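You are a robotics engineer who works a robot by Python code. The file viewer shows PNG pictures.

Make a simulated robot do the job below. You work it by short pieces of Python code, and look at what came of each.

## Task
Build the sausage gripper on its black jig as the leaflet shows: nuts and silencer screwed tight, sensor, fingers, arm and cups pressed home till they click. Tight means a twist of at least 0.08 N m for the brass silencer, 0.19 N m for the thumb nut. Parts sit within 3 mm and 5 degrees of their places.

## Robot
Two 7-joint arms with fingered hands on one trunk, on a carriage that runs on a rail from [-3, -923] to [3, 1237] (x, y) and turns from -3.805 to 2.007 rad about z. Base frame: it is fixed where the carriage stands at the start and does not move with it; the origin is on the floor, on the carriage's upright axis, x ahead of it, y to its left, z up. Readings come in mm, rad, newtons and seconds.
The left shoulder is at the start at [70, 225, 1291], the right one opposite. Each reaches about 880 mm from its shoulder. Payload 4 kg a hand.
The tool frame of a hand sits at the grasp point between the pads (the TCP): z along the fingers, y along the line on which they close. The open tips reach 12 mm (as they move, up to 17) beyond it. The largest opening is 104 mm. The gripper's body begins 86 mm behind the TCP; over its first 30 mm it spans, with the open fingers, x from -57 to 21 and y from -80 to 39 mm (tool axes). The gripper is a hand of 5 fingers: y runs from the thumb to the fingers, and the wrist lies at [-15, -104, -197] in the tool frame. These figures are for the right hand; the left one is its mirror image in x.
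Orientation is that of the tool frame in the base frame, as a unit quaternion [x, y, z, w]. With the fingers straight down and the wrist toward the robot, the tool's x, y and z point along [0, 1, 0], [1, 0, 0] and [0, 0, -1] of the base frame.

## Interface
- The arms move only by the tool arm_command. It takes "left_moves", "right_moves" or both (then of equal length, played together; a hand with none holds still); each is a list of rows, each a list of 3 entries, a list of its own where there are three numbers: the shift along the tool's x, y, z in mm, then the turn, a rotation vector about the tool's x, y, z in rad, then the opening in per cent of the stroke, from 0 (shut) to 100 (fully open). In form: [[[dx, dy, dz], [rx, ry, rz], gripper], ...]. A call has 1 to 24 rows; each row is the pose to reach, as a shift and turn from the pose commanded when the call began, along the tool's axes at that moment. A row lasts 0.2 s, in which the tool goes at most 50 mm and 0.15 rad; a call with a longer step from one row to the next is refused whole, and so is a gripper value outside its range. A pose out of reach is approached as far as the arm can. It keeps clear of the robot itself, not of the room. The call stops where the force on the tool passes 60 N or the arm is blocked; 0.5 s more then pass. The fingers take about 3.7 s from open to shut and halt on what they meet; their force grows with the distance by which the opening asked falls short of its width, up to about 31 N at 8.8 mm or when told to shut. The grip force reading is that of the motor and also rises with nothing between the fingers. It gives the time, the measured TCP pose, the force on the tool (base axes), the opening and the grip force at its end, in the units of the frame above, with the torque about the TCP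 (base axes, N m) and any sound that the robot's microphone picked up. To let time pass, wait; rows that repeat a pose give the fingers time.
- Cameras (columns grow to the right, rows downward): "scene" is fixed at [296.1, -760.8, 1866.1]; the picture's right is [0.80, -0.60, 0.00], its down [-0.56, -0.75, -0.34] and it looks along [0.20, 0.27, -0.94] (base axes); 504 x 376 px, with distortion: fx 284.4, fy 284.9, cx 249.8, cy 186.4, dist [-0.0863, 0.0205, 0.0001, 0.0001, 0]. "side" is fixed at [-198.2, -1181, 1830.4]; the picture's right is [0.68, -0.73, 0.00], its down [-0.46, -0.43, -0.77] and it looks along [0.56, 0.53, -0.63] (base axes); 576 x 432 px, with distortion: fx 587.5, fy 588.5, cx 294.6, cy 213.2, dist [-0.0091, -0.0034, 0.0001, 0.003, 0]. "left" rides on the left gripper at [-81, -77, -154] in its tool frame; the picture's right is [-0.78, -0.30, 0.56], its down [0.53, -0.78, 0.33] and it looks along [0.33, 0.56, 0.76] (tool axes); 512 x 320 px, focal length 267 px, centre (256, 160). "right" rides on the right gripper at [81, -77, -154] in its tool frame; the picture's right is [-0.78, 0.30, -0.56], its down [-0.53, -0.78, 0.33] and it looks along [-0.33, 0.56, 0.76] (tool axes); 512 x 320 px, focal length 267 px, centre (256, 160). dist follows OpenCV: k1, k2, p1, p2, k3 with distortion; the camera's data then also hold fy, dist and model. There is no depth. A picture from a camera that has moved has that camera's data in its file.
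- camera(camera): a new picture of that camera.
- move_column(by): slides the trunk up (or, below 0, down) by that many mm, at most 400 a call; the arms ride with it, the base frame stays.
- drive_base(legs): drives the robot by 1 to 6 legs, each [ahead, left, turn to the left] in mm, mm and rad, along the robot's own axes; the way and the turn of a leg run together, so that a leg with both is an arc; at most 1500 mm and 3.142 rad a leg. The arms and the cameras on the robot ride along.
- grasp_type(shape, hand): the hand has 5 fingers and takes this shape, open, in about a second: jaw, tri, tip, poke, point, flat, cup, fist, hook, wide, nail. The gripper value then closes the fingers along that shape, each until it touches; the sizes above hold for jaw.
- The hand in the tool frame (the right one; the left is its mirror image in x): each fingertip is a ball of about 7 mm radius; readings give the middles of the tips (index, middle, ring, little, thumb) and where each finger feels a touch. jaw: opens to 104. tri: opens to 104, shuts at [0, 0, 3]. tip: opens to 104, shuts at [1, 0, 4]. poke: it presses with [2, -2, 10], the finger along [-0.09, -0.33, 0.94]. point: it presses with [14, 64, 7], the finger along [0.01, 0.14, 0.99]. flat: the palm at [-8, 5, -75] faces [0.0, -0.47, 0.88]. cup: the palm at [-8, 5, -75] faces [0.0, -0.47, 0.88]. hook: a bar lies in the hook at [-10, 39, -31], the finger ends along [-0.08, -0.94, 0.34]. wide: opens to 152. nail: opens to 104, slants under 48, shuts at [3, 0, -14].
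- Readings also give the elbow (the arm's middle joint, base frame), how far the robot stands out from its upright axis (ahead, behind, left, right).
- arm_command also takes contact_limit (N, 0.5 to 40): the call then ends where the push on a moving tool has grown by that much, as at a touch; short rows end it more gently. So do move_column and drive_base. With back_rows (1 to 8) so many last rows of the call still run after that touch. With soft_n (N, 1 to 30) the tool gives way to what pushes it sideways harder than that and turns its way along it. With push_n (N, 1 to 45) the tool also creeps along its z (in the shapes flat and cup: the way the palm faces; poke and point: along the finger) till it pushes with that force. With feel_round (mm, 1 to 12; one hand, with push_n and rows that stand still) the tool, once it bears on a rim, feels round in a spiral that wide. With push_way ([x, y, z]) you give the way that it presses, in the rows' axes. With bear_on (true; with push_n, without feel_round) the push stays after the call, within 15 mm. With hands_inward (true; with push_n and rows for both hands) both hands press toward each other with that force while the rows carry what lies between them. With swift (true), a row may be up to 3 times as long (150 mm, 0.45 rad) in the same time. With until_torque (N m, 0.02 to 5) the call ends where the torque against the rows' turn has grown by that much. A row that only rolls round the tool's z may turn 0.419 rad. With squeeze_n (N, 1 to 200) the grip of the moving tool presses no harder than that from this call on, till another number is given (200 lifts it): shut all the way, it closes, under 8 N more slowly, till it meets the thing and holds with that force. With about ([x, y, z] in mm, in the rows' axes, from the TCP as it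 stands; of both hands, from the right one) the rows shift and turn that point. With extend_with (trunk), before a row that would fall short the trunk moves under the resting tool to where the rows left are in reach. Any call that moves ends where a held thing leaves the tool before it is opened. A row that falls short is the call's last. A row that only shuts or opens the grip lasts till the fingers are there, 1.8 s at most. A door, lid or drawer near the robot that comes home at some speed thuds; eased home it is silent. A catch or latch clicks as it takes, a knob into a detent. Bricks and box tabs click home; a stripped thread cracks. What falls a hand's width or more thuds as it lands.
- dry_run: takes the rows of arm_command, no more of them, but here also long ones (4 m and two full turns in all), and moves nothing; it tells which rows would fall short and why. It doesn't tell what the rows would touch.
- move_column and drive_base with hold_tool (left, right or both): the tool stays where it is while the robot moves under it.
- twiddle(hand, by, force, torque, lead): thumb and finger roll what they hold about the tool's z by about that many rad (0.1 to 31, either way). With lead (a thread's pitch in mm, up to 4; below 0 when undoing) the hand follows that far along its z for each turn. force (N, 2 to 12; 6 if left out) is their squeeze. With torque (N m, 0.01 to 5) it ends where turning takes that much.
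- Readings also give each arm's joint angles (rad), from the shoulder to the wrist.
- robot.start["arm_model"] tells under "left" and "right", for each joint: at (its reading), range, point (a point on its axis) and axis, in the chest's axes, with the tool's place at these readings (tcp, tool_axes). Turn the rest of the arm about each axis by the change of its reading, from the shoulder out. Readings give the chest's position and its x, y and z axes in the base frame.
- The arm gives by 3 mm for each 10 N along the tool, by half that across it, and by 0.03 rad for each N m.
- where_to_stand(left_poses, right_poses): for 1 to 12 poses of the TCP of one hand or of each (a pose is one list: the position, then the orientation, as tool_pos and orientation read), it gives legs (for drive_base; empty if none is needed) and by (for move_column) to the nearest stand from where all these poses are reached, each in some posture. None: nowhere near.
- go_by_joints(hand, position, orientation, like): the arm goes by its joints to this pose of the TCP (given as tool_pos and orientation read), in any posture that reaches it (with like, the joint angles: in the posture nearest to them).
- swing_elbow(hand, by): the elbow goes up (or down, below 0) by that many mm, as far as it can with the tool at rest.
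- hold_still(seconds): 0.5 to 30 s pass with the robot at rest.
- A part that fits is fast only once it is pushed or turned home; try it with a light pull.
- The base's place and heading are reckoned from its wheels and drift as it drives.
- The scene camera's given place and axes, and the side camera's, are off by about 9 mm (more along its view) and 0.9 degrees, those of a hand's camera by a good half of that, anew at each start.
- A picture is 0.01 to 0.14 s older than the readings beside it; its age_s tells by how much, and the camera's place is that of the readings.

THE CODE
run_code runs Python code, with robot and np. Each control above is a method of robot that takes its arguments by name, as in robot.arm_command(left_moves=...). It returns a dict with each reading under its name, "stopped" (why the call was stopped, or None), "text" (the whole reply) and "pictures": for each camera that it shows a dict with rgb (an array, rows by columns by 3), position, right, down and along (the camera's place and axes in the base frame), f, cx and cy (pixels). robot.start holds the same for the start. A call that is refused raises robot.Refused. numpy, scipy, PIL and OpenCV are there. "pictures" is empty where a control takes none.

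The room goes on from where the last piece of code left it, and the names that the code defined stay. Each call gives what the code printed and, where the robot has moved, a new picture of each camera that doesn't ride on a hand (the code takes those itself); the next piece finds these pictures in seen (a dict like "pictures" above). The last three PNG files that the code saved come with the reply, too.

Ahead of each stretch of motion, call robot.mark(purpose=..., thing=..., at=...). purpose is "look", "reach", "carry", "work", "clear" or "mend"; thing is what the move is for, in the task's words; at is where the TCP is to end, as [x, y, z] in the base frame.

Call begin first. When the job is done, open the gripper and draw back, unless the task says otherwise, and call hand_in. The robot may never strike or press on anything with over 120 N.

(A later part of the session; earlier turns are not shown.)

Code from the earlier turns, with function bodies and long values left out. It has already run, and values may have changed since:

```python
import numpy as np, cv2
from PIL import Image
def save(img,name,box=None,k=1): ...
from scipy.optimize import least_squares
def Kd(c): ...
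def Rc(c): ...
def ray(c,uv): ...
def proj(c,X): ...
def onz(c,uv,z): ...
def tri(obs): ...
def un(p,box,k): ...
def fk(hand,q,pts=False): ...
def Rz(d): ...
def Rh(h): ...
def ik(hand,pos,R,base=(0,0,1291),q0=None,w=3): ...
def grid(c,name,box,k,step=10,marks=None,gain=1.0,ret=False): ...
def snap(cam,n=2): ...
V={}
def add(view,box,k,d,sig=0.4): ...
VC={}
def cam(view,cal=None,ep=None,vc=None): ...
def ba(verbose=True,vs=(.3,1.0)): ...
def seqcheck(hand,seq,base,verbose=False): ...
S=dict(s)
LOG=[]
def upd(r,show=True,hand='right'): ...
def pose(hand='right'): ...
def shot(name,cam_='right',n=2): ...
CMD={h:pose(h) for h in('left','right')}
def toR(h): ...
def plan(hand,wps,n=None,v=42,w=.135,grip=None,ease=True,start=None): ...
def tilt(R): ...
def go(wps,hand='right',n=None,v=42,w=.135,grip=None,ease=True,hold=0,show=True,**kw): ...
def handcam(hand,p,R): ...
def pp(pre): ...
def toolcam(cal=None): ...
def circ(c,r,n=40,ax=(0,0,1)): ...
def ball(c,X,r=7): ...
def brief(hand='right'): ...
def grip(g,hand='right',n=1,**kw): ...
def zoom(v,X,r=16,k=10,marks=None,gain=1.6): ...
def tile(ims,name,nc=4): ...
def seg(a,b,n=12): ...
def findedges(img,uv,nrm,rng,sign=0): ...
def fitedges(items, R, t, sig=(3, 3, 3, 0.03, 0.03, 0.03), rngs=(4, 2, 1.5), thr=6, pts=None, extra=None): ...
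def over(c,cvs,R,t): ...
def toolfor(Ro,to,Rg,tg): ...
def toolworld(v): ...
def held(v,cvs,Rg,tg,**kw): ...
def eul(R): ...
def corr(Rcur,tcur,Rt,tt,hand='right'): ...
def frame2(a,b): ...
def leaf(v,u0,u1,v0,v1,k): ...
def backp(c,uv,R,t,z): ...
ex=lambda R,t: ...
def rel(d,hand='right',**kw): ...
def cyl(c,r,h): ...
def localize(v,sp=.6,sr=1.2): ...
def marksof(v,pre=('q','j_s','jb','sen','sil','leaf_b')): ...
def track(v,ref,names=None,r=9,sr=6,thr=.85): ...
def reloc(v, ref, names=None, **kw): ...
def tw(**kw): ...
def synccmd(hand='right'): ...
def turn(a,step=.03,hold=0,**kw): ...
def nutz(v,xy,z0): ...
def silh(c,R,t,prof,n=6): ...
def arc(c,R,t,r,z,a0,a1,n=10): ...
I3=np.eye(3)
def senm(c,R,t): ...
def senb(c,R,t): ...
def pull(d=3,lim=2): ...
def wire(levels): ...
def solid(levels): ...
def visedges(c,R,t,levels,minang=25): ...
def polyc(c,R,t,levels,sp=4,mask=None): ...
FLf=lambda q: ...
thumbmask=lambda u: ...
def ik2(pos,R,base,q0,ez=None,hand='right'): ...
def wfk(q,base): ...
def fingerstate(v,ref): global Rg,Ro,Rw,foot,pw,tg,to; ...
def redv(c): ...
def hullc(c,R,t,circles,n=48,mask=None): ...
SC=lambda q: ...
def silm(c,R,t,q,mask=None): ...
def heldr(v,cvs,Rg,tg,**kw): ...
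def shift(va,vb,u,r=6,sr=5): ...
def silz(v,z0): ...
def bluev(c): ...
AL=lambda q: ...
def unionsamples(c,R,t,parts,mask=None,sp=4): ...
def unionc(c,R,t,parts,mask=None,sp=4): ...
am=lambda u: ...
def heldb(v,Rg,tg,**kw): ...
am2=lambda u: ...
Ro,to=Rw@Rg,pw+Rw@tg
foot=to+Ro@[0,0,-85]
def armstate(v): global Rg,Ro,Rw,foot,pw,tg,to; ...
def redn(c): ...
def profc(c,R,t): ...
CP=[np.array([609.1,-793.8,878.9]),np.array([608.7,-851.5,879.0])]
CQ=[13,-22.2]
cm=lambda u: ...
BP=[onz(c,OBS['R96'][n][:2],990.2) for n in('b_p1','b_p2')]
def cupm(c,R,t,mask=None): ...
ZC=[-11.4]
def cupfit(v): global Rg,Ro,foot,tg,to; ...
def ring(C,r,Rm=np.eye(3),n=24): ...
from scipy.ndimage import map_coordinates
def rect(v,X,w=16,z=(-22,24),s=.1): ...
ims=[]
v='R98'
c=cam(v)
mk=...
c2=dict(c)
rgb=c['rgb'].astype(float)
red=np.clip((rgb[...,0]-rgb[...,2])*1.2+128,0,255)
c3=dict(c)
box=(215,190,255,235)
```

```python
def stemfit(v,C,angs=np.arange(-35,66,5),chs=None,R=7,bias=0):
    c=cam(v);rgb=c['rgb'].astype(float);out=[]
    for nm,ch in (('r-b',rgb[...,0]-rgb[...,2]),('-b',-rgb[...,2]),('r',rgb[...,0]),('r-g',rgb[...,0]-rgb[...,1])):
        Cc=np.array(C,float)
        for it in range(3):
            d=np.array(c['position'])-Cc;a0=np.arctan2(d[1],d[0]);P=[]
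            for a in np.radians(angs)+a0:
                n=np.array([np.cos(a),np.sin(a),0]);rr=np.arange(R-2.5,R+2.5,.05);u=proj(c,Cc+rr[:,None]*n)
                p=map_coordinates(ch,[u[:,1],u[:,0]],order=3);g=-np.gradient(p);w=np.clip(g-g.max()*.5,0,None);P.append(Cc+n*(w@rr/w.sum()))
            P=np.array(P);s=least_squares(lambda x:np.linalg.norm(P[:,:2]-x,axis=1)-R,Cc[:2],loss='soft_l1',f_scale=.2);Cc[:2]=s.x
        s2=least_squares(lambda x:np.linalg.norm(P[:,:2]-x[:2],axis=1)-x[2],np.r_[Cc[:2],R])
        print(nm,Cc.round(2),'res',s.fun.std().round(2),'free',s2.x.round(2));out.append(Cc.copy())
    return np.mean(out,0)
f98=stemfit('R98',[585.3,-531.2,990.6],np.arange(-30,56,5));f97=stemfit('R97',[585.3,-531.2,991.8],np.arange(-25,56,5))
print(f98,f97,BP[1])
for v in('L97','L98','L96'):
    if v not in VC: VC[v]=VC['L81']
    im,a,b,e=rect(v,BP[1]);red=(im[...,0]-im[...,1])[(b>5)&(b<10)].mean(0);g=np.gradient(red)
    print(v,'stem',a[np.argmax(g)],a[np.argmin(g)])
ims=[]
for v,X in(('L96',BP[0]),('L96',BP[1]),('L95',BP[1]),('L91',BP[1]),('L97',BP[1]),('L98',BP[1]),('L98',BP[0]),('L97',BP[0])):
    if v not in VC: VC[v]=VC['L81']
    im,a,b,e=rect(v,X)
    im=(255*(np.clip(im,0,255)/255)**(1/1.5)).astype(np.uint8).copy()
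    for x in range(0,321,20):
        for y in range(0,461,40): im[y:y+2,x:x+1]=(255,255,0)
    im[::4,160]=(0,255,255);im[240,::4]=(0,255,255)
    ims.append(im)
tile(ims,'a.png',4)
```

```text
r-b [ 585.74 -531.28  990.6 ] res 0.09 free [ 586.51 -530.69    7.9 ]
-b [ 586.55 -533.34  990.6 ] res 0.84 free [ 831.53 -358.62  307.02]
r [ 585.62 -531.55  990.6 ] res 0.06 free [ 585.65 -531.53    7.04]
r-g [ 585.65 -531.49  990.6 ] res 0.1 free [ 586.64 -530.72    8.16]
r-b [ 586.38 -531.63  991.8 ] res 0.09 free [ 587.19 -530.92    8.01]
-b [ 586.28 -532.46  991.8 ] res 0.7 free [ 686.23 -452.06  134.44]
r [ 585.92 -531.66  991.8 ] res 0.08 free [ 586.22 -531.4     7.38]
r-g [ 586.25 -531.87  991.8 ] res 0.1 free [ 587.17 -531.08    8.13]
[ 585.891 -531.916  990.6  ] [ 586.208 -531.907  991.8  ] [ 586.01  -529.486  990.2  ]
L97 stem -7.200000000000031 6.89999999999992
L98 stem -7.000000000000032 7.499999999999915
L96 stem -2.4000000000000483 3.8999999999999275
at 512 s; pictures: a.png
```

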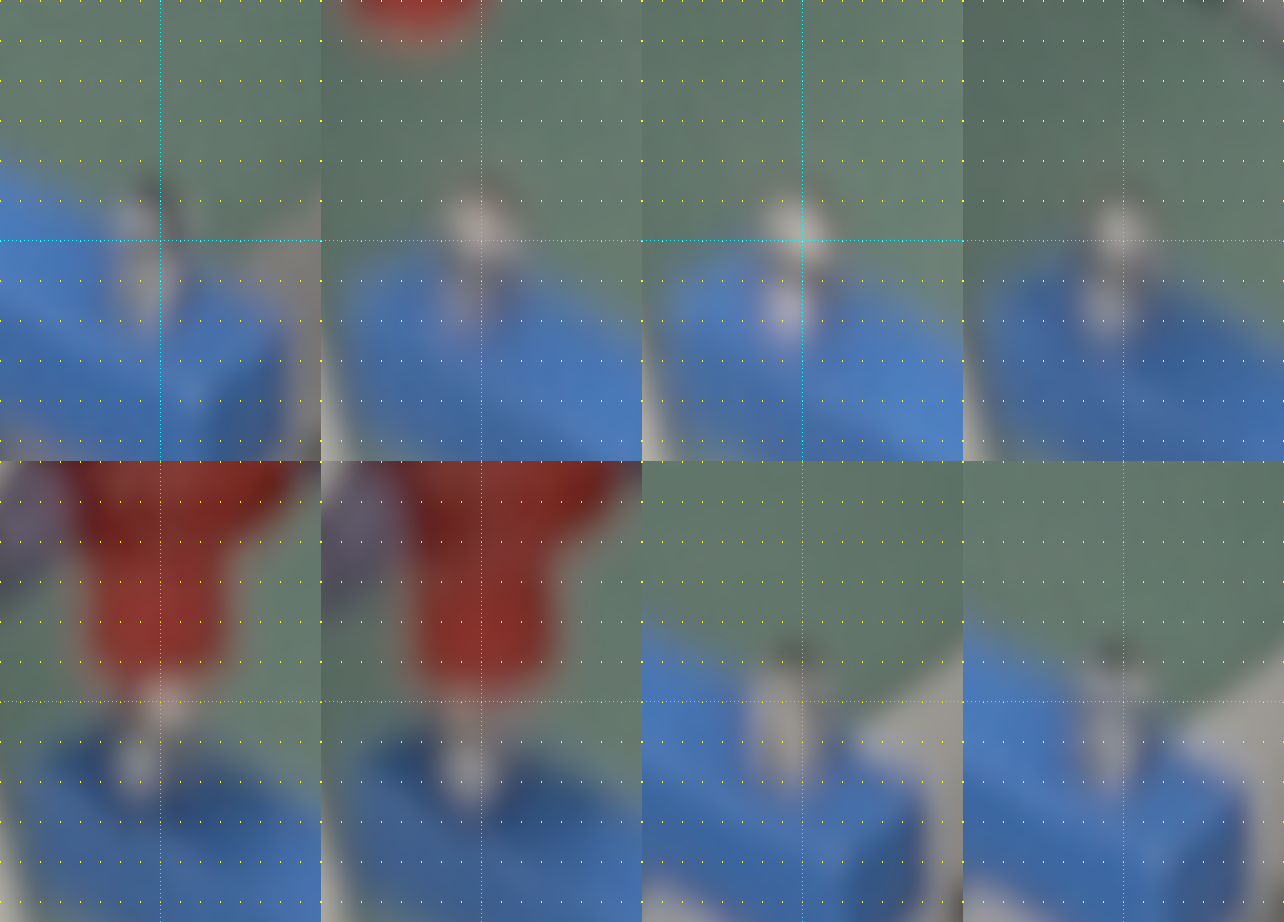

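```python
robot.mark(purpose='work',thing='first cup',at=[586,-531.7,1005.5])
rel([-.3,1.6,.5],v=1.0,ease=False)
v='R99';shot(v,n=6);pw,Rw=reloc(v,'R96',r=8);print(pw)
f99=stemfit(v,[585.5,-530,991.0],np.arange(-30,56,5))
shot('L99','left',n=6);VC['L99']=VC['L81']
im,a,b,e=rect('L99',BP[1]);red=(im[...,0]-im[...,1])[(b>5)&(b<10)].mean(0);g=np.gradient(red);print('stem',a[np.argmax(g)],a[np.argmin(g)])
def rects(L,name='a.png',**kw):
    ims=[]
    for v,X in L:
        im,a,b,e=rect(v,X,**kw)
        im=(255*(np.clip(im,0,255)/255)**(1/1.5)).astype(np.uint8).copy()
        for x in range(0,im.shape[1],20):
            for y in range(0,im.shape[0],40): im[y:y+2,x:x+1]=(255,255,0)
        im[::4,im.shape[1]//2]=(0,255,255);im[np.argmin(abs(b)),::4]=(0,255,255)
        ims.append(im)
    tile(ims,name,min(4,len(ims)))
rects([('R98',BP[1]),('R99',BP[1]),('L98',BP[1]),('L99',BP[1])])
```

```text
t 512.1 pos [ 586.  -531.9 1015.5] hd 69.97 [0.49 2.12] F [0.1, 0.1, -0.5] M [0.01, -0.02, -0.03] open 26.4 gf 10.2 stop  {'touch': [[6.7, 14.7, 2.1], [-7.0, 13.9, 1.9], None, None, [1.0, -15.4, 2.6]]}
reloc [-0.06 -1.51 -0.17 -0.97  0.14  0.07] {'jb_nr': 0.0, 'q_br': 0.3, 'q_bl': 5.0, 'n2_top': 0.1, 'w2_no': 0.2, 'leaf_bl': 0.4, 'b_c1': 0.5}
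[ 586.787 -530.144 1015.643]
r-b [ 585.35 -529.82  991.  ] res 0.08 free [ 586.09 -529.24    7.87]
-b [ 585.55 -529.29  991.  ] res 0.23 free [ 584.8  -529.9     6.16]
r [ 585.22 -530.34  991.  ] res 0.12 free [ 586.37 -529.43    8.36]
r-g [ 585.22 -529.98  991.  ] res 0.08 free [ 586.04 -529.33    7.96]
stem -8.300000000000027 6.099999999999923
at 512 s; pictures: scene, side, a.png
```

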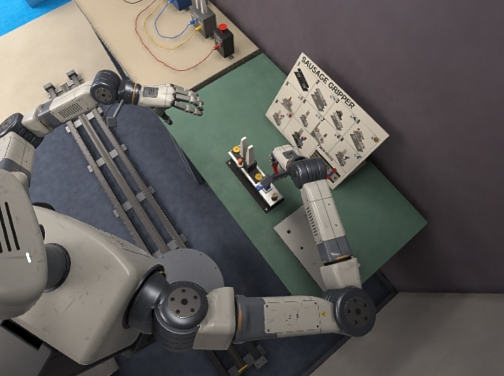

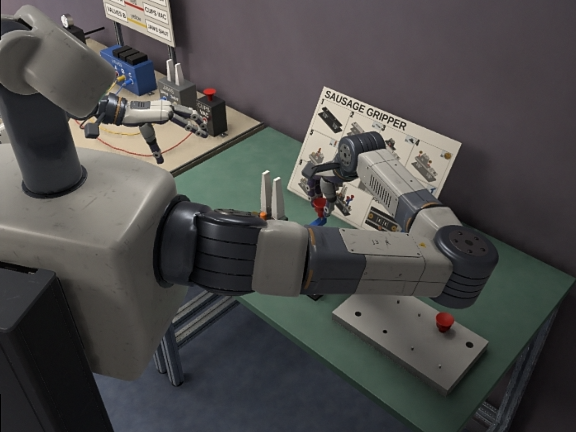

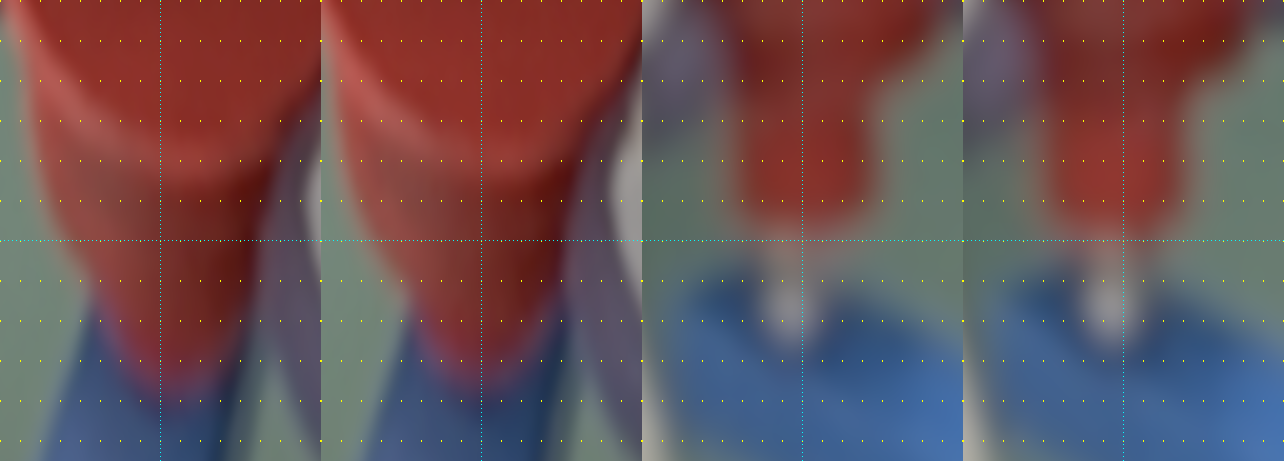

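```python
r=rel([0,0,-15],v=1.5,ease=False,contact_limit=4)
print(r['stopped'],LOG[-1].get('heard'))
```

```text
t 514.6 pos [ 585.9 -530.  1006.1] hd 69.97 [0.47 2.01] F [0.0, -1.1, -0.1] M [0.04, -0.02, -0.04] open 25.4 gf 12.5 stop stopped in row 10 (right hand): the force on the tool changed by as much as was asked {'touch': [[7.3, 14.8, 2.5], [-6.2, 13.5, 1.6], None, None, [0.8, -15.1, 1.6]], 'heard': 'snap'}
stopped in row 10 (right hand): the force on the tool changed by as much as was asked; the commanded pose now lies on the row's line, as far along as the tool got snap
at 515 s; pictures: scene, side
```

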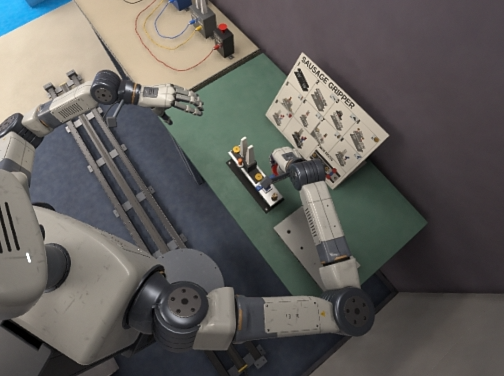

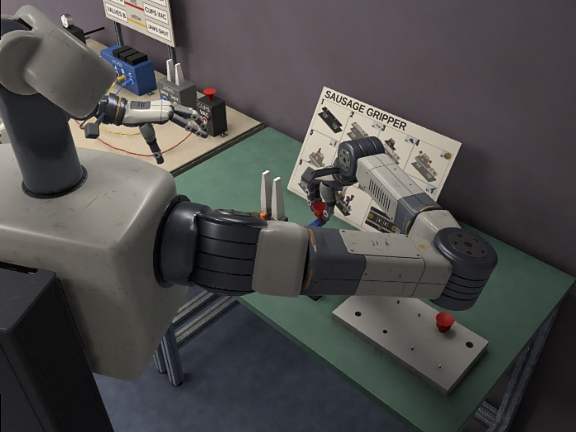

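```python
pull(3,2.5)
shot('L100','left',n=4);VC['L100']=VC['L81'];v='R100';shot(v,n=4);pw,Rw=reloc(v,'R96',r=8)
rects([('R99',BP[1]),('R100',BP[1]),('L99',BP[1]),('L100',BP[1])])
```

```text
t 516.3 pos [ 586.2 -530.1 1006.3] hd 69.97 [0.47 2.01] F [-0.1, 0.0, -0.8] M [-0.01, 0.0, -0.02] open 24.7 gf 12.0 stop stopped in row 6 (right hand): the force on the tool changed by as much as was asked {'touch': [[7.0, 14.9, 2.6], [-5.7, 13.2, 1.9], None, None, [0.3, -14.2, 1.8]]}
rose 0.2
reloc [-0.74 -0.34 -0.17 -0.38  0.16  0.2 ] {'jb_nr': 0.6, 'q_br': 1.0, 'n2_top': 0.2, 'leaf_bl': 0.1, 'b_c1': 0.0}
at 516 s; pictures: scene, side, a.png
```

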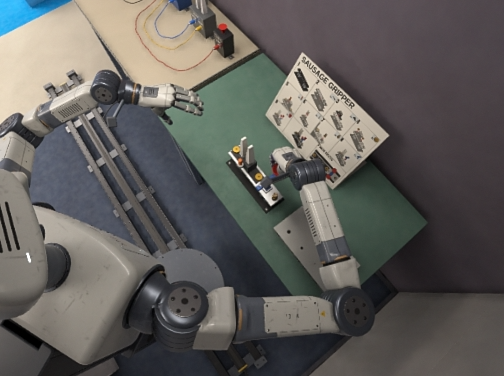

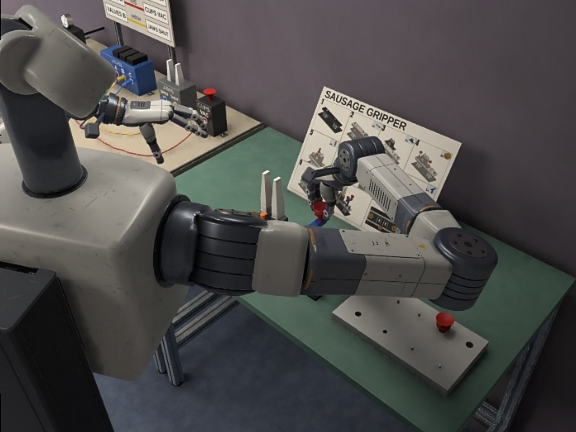

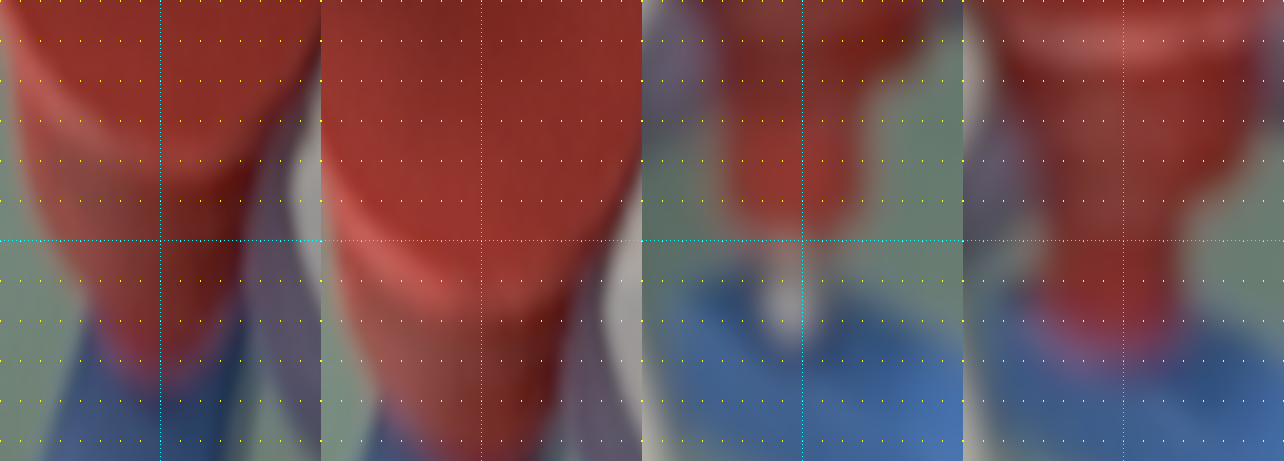

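```python
p0,R0=CMD['right']
for h in (45,55):
    wps=[(p0+[0,0,24],R0),((596,-580,1042),66),((607,-760,985),h+6),((608.7,-845,935),h),((608.7,-851.5,905),h)]
    rows,_,_=plan('right',wps,grip=50);print(len(rows));print(robot.dry_run(right_moves=rows)['text'])
print([ (l.get('time'),l.get('right_tool_pos'),l.get('right_joint angles')) for l in LOG[-12:]])
```

```text
11
every row is in reach
right fingertips at the last pose, as now bent (base frame): [[616.0, -832.0, 900.0], [627.0, -846.0, 901.0], [623.0, -873.0, 969.0], [630.0, -883.0, 975.0], [594.0, -866.0, 901.0]]
11
every row is in reach
right fingertips at the last pose, as now bent (base frame): [[613.0, -831.0, 900.0], [626.0, -843.0, 901.0], [626.0, -870.0, 969.0], [635.0, -878.0, 975.0], [596.0, -869.0, 901.0]]
[(498.0, [548.7, -531.7, 977.7], [0.899, 1.117, -1.098, 1.852, 1.614, -0.92, -0.55]), (499.4, [571.2, -575.6, 1020.1], [0.932, 1.248, -1.04, 1.908, 1.613, -0.948, -0.419]), (501.2, [606.9, -794.5, 904.0], [0.585, 1.616, -1.225, 1.759, 1.745, -0.304, -0.351]), (503.1, [608.7, -794.5, 867.1], [0.548, 1.545, -1.25, 1.686, 1.761, -0.25, -0.403]), (505.1, [608.7, -794.5, 867.2], [0.55, 1.545, -1.25, 1.686, 1.761, -0.25, -0.401]), (506.7, [608.5, -794.8, 892.2], [0.565, 1.592, -1.225, 1.735, 1.74, -0.284, -0.358]), (509.0, [609.7, -544.4, 1024.0], [0.981, 1.126, -1.04, 1.806, 1.456, -0.977, -0.15]), (510.3, [585.7, -532.1, 1018.3], [0.963, 1.119, -1.054, 1.874, 1.391, -0.969, -0.061]), (511.5, [586.3, -533.3, 1016.9], [0.962, 1.119, -1.054, 1.874, 1.389, -0.969, -0.061]), (512.1, [586.0, -531.9, 1015.5], [0.962, 1.115, -1.054, 1.874, 1.386, -0.97, -0.058]), (514.6, [585.9, -530.0, 1006.1], [0.942, 1.11, -1.059, 1.869, 1.37, -0.949, -0.059]), (516.3, [586.2, -530.1, 1006.3], [0.941, 1.112, -1.058, 1.871, 1.37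, -0.949, -0.059])]
at 516 s; pictures: scene, side
```

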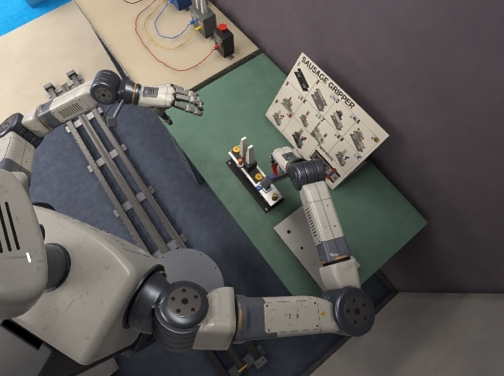

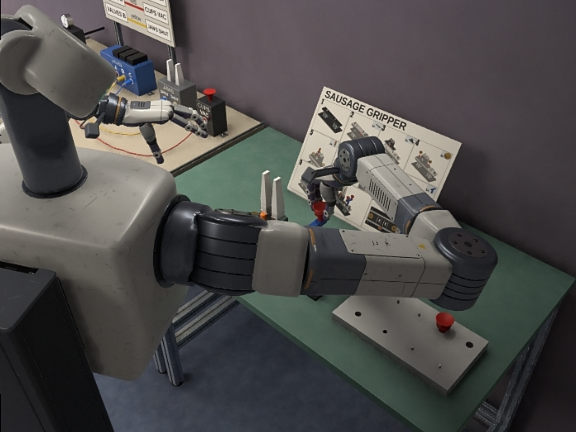

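```python
robot.mark(purpose='clear',thing='first cup',at=[586,-530,1040])
grip(50)
rel([0,0,34],v=18,ease=False)
robot.mark(purpose='reach',thing='second cup',at=[608.7,-851.5,867.5])
go([((596,-590,1044),66),((606,-765,985),56),((608.2,-843,935),52),((608.2,-851.5,905),52)])
v='R101';shot(v,n=4)
Image.fromarray(V[v]['rgb'].astype(np.uint8)).resize((1536,960),Image.LANCZOS).save('b.png')
print(S['right_joint angles'])
```

```text
t 517.8 pos [ 586.2 -530.  1006.3] hd 69.84 [0.36 2.03] F [1.0, 0.2, 0.2] M [0.0, -0.01, -0.03] open 52.1 gf 0.0 stop  {'mean force': [0.13, 0.01, -0.16]}
tips [[10.0, 32.6, 3.8], [-9.4, 32.3, 3.4], [-24.7, -7.2, -56.3], [-35.6, -9.0, -63.1], [-0.2, -33.5, 2.5]]
t 518.7 pos [ 585.9 -532.  1040.4] hd 69.84 [0.36 2.03] F [0.2, 0.0, 0.8] M [0.01, 0.0, 0.03] open 51.3 gf 0.0 stop  {}
t 521.3 pos [ 608.2 -852.7  903.6] hd 52.08 [-0.07 -0.22] F [-0.6, -0.1, 0.1] M [0.02, 0.02, 0.0] open 51.4 gf 0.0 stop  {}
[0.693, 1.658, -1.381, 1.613, 2.41, -0.405, -1.141]
at 521 s; pictures: scene, side, b.png
```

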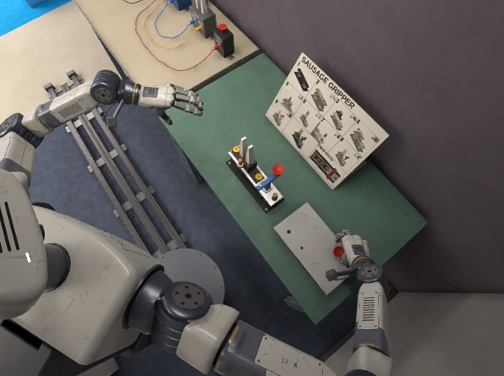

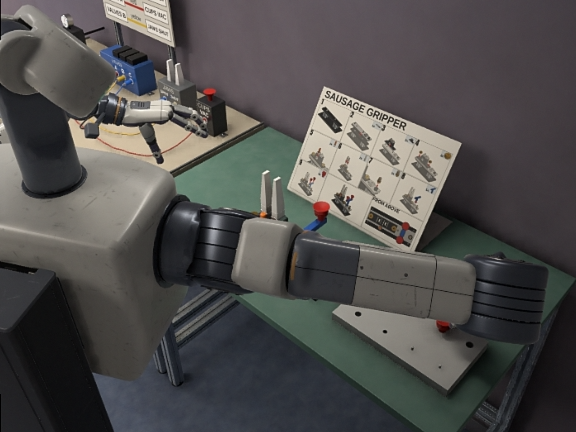

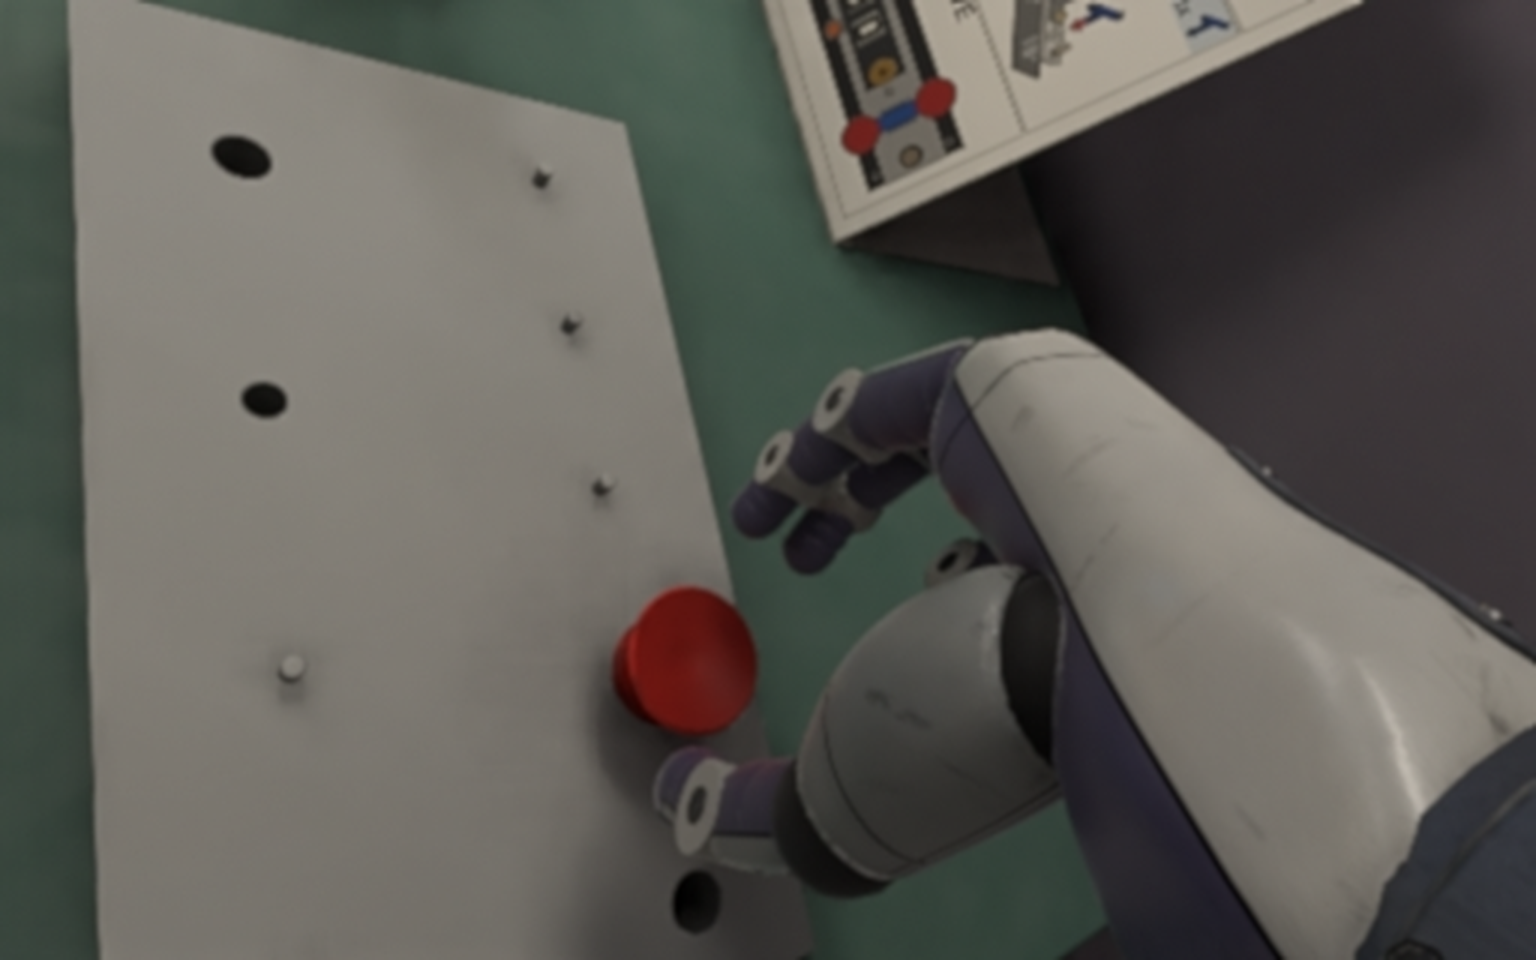

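```python
try: pw,Rw=reloc(v,'R92')
except Exception as e:
    print(e);VC[v]=np.zeros(6);pw,Rw=toolworld(v)
c=cam(v)
_,X=fitedges([(c,cupm(c,I3,CP[1])[:2])],I3,CP[1],sig=(2,2,.01,1e-4,1e-4,1e-4),thr=4,rngs=(3,2,1.5))
print(X,pw,X-pw,Rw)
tile([zoom(v,X,r=36,k=10,marks=[proj(c,ring(X,18.3,I3,60)),proj(c,ring(X-[0,0,22.2],13,I3,60)),proj(c,ring(X-[0,0,35.4],7,I3,60))])],'a.png',1)
```

```text
reloc [-1.24 -1.07 -0.47 -1.17  0.94  0.37] {'t_h1': 0.2, 't_h2': 0.2, 't_fl': 0.3, 'leaf_br': 1.2}
fit n 58 mad 0.26 t [ 608.47 -851.18  879.  ] drot deg [-0. -0.  0.] sd [0.12 0.1  0.01] [0.01 0.01 0.01]
[ 608.471 -851.178  879.   ] [ 608.929 -850.794  903.931] [ -0.459  -0.384 -24.931] [[-0.79   0.613  0.003]
 [ 0.613  0.79  -0.003]
 [-0.004 -0.    -1.   ]]
at 521 s; pictures: a.png
```

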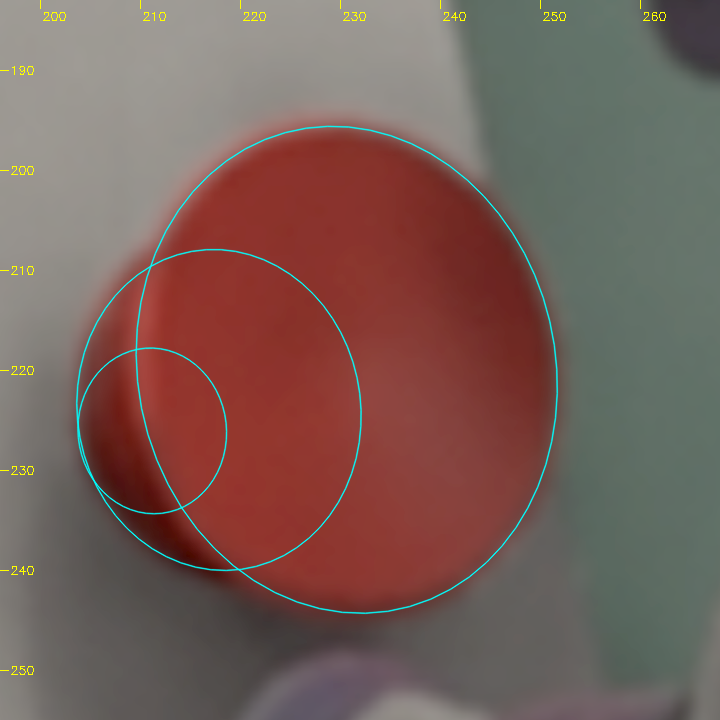

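```python
d=X-pw;d[2]=867.5-pw[2];rel(d,v=9)
v='R102';shot(v);pw,Rw=reloc(v,'R92')
Rg,tg=Rw.T.copy(),Rw.T@(X-pw);print(tg)
assert np.hypot(*tg[:2])<3
ZC[0]=tg[2] if abs(tg[2]+11.5)<1.2 else -11.5
grip(0,squeeze_n=12)
v='R103';shot(v,n=4);pw,Rw=reloc(v,'R92');cupfit(v);c=cam(v)
def cupshow(v,name='a.png'):
    c=cam(v);mk=[proj(c,ring(to,18.3,Ro,60)),proj(c,ring(to+Ro@[0,0,-22.2],13,Ro,60)),proj(c,ring(foot,7,Ro,60))]
    tile([zoom(v,to-[0,0,8],r=36,k=9),zoom(v,to-[0,0,8],r=36,k=9,marks=mk)],name,2)
cupshow(v)
```

```text
t 522.6 pos [ 607.3 -853.6  867.6] hd 52.08 [ 0.07 -0.15] F [0.5, -0.2, 0.7] M [-0.02, -0.01, -0.01] open 51.4 gf 0.0 stop  {}
reloc [-0.16 -0.77 -0.28 -0.77 -0.04 -0.02] {'t_h1': 0.2, 't_h2': 0.2, 't_fl': 0.2, 'leaf_br': 1.4}
[ -0.108   0.303 -11.182]
t 524.6 pos [ 607.3 -853.6  867.7] hd 52.08 [-0.07 -0.22] F [0.0, -0.5, -0.1] M [-0.03, -0.01, 0.02] open 23.0 gf 9.1 stop  {'mean force': [0.23, 0.09, 0.06], 'touch': [[6.8, 13.9, 2.2], [-7.7, 12.6, 4.0], None, None, [0.9, -16.5, 2.3]]}
tips [[9.0, 17.7, 4.1], [-8.4, 17.6, 5.0], [-24.0, -6.7, -59.9], [-36.1, -7.2, -66.6], [0.1, -22.4, 2.8]]
reloc [-0.16 -0.75 -0.26 -0.72 -0.07  0.03] {'t_h1': 0.2, 't_h2': 0.2, 't_fl': 0.2, 'leaf_br': 1.4}
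fit n 58 mad 0.23 t [  1.08  -0.8  -11.24] drot deg [-1.66 -0.67 -0.  ] sd [0.13 0.17 0.24] [0.7  0.4  0.01]
foot [ 607.807 -850.771  843.856] axis [-0.028 -0.015  1.   ]
at 525 s; pictures: scene, side, a.png
```

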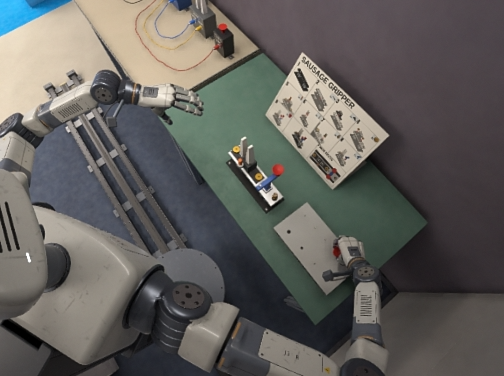

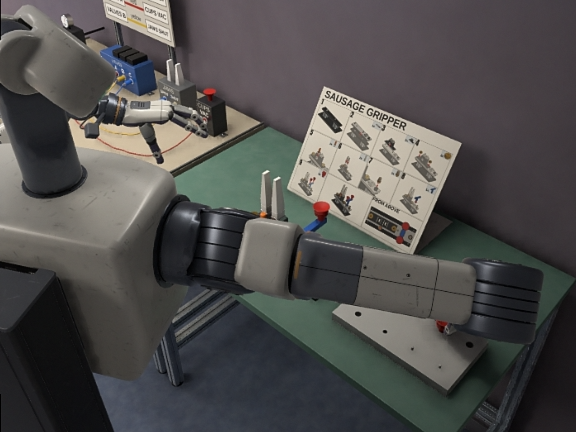

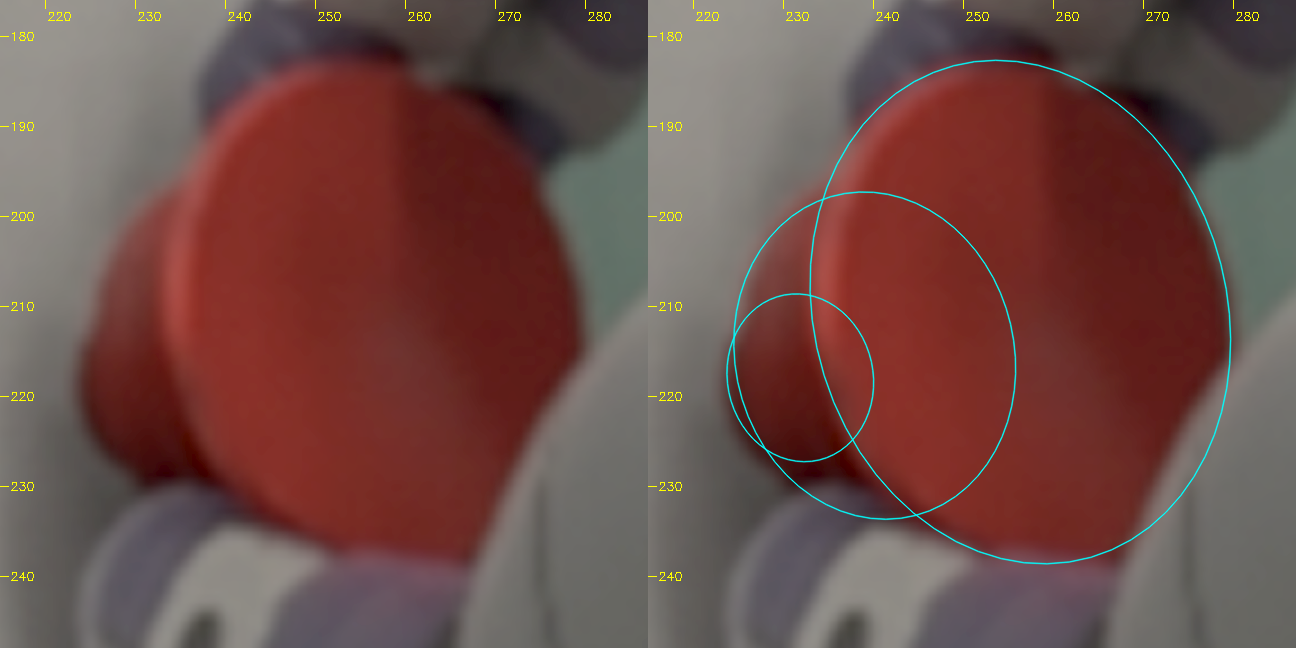

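```python
p0,R0=CMD['right']
wps=[((592,-775,970),56),((532,-600,1034),67),((513.8,-531.5,1037),70)]
rows,_,_=plan('right',[(p0+[0,0,24],R0)]+wps+[((513.8,-531.5,1003),70)]);t=robot.dry_run(right_moves=rows)['text'];print(t)
assert 'every row is in reach' in t
robot.mark(purpose='carry',thing='second cup',at=[513.8,-531.5,1018])
r=rel([0,0,24],v=8,ease=False)
assert not r['stopped'] and S['right_opening']>18
go(wps)
v='R104';shot(v,n=6)
Image.fromarray(V[v]['rgb'].astype(np.uint8)).resize((1536,960),Image.LANCZOS).save('b.png')
print(S['right_joint angles'])
```

```text
every row is in reach
right fingertips at the last pose, as now bent (base frame): [[511.0, -512.0, 998.0], [528.0, -519.0, 997.0], [533.0, -547.0, 1062.0], [545.0, -551.0, 1068.0], [506.0, -553.0, 999.0]]
t 525.7 pos [ 606.3 -853.3  890.9] hd 52.08 [-0.07 -0.22] F [-0.6, -0.1, -0.5] M [0.0, -0.02, -0.01] open 22.6 gf 11.6 stop  {'touch': [[6.5, 13.5, 3.1], [-6.8, 11.9, 4.3], None, None, [1.2, -15.1, 2.2]]}
t 528.2 pos [ 513.2 -532.4 1036.4] hd 69.72 [ 0.11 -0.02] F [0.1, 1.2, 0.4] M [-0.01, 0.02, 0.03] open 21.6 gf 11.9 stop  {'touch': [[7.0, 12.6, 3.5], [-7.4, 12.0, 4.7], None, None, [-0.3, -16.6, 1.7]]}
[0.92, 1.204, -1.026, 2.178, 1.223, -0.997, 0.202]
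at 528 s; pictures: scene, side, b.png
```

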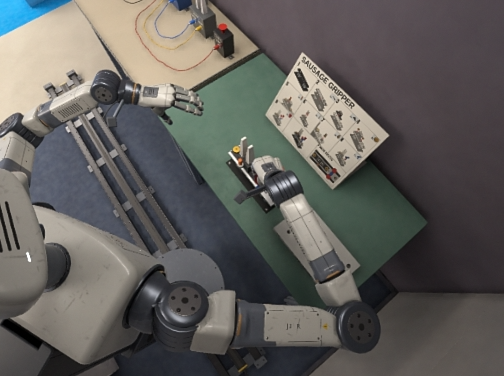

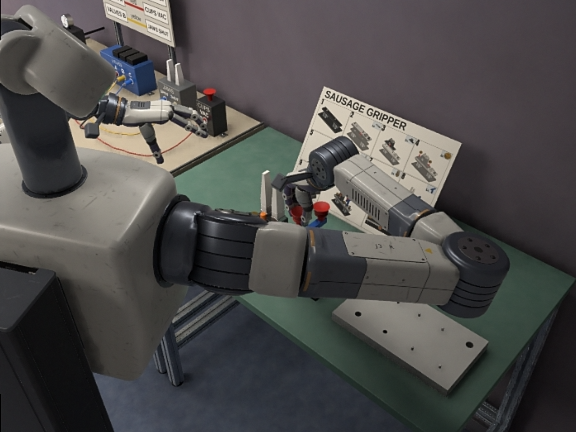

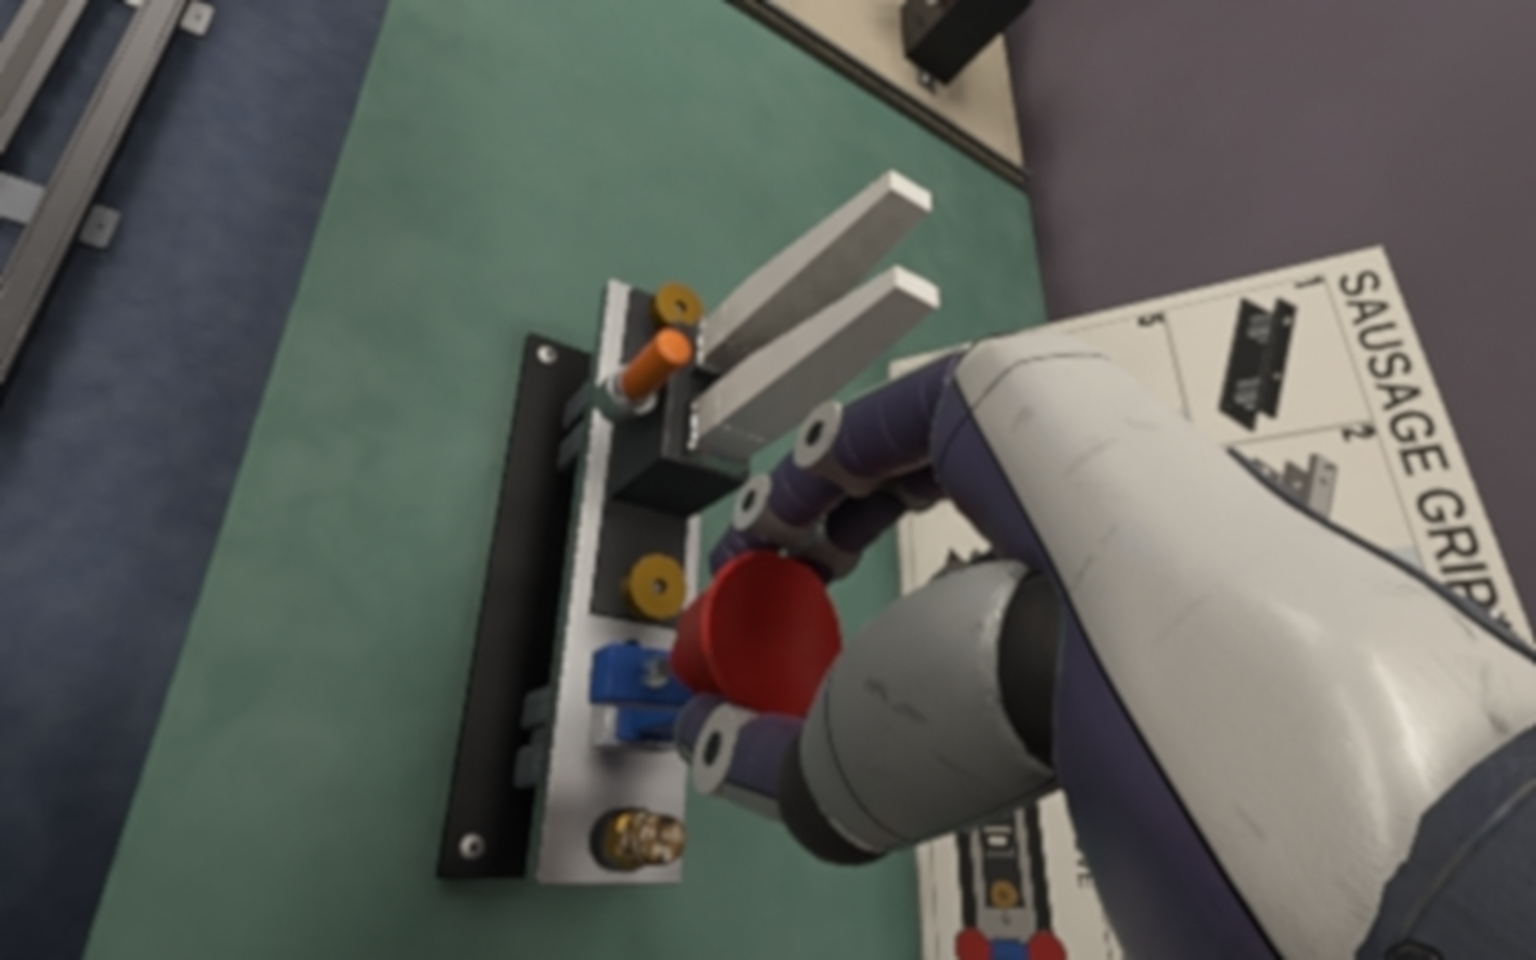

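```python
pw,Rw=reloc(v,'R96',r=8);print(pw);cupfit(v);cupshow(v,'b.png')
fs=stemfit(v,foot,np.arange(-25,56,5))
c=cam(v)
tile([zoom(v,BP[0],r=24,k=14),zoom(v,BP[0],r=24,k=14,marks=[proj(c,ring(BP[0],3.2)),proj(c,ring(BP[0]-[0,0,9.8],3.8)),proj(c,ring(fs,7))])],'c.png',2)
shot('L104','left',n=6);VC['L104']=VC['L81']
rects([('R104',BP[0]),('R104',foot),('L104',BP[0]),('L104',foot)])
```

```text
reloc [ 0.07 -0.47  0.03 -0.69 -0.11 -0.17] {'jb_nr': 1.9}
[ 513.698 -530.277 1036.279]
fit n 57 mad 0.22 t [  0.49  -0.16 -11.17] drot deg [3.28 1.59 0.  ] sd [0.16 0.16 0.23] [0.51 0.47 0.01]
foot [ 512.336 -530.966 1012.065] axis [0.023 0.019 1.   ]
r-b [ 512.61 -531.22 1012.06] res 0.09 free [ 513.46 -530.54    8.01]
-b [ 512.89 -531.06 1012.06] res 0.1 free [ 513.65 -530.49    7.88]
r [ 511.74 -531.35 1012.06] res 0.1 free [ 512.61 -530.65    8.03]
r-g [ 512.39 -531.29 1012.06] res 0.13 free [ 513.6  -530.33    8.44]
at 528 s; pictures: b.png, c.png, a.png
```

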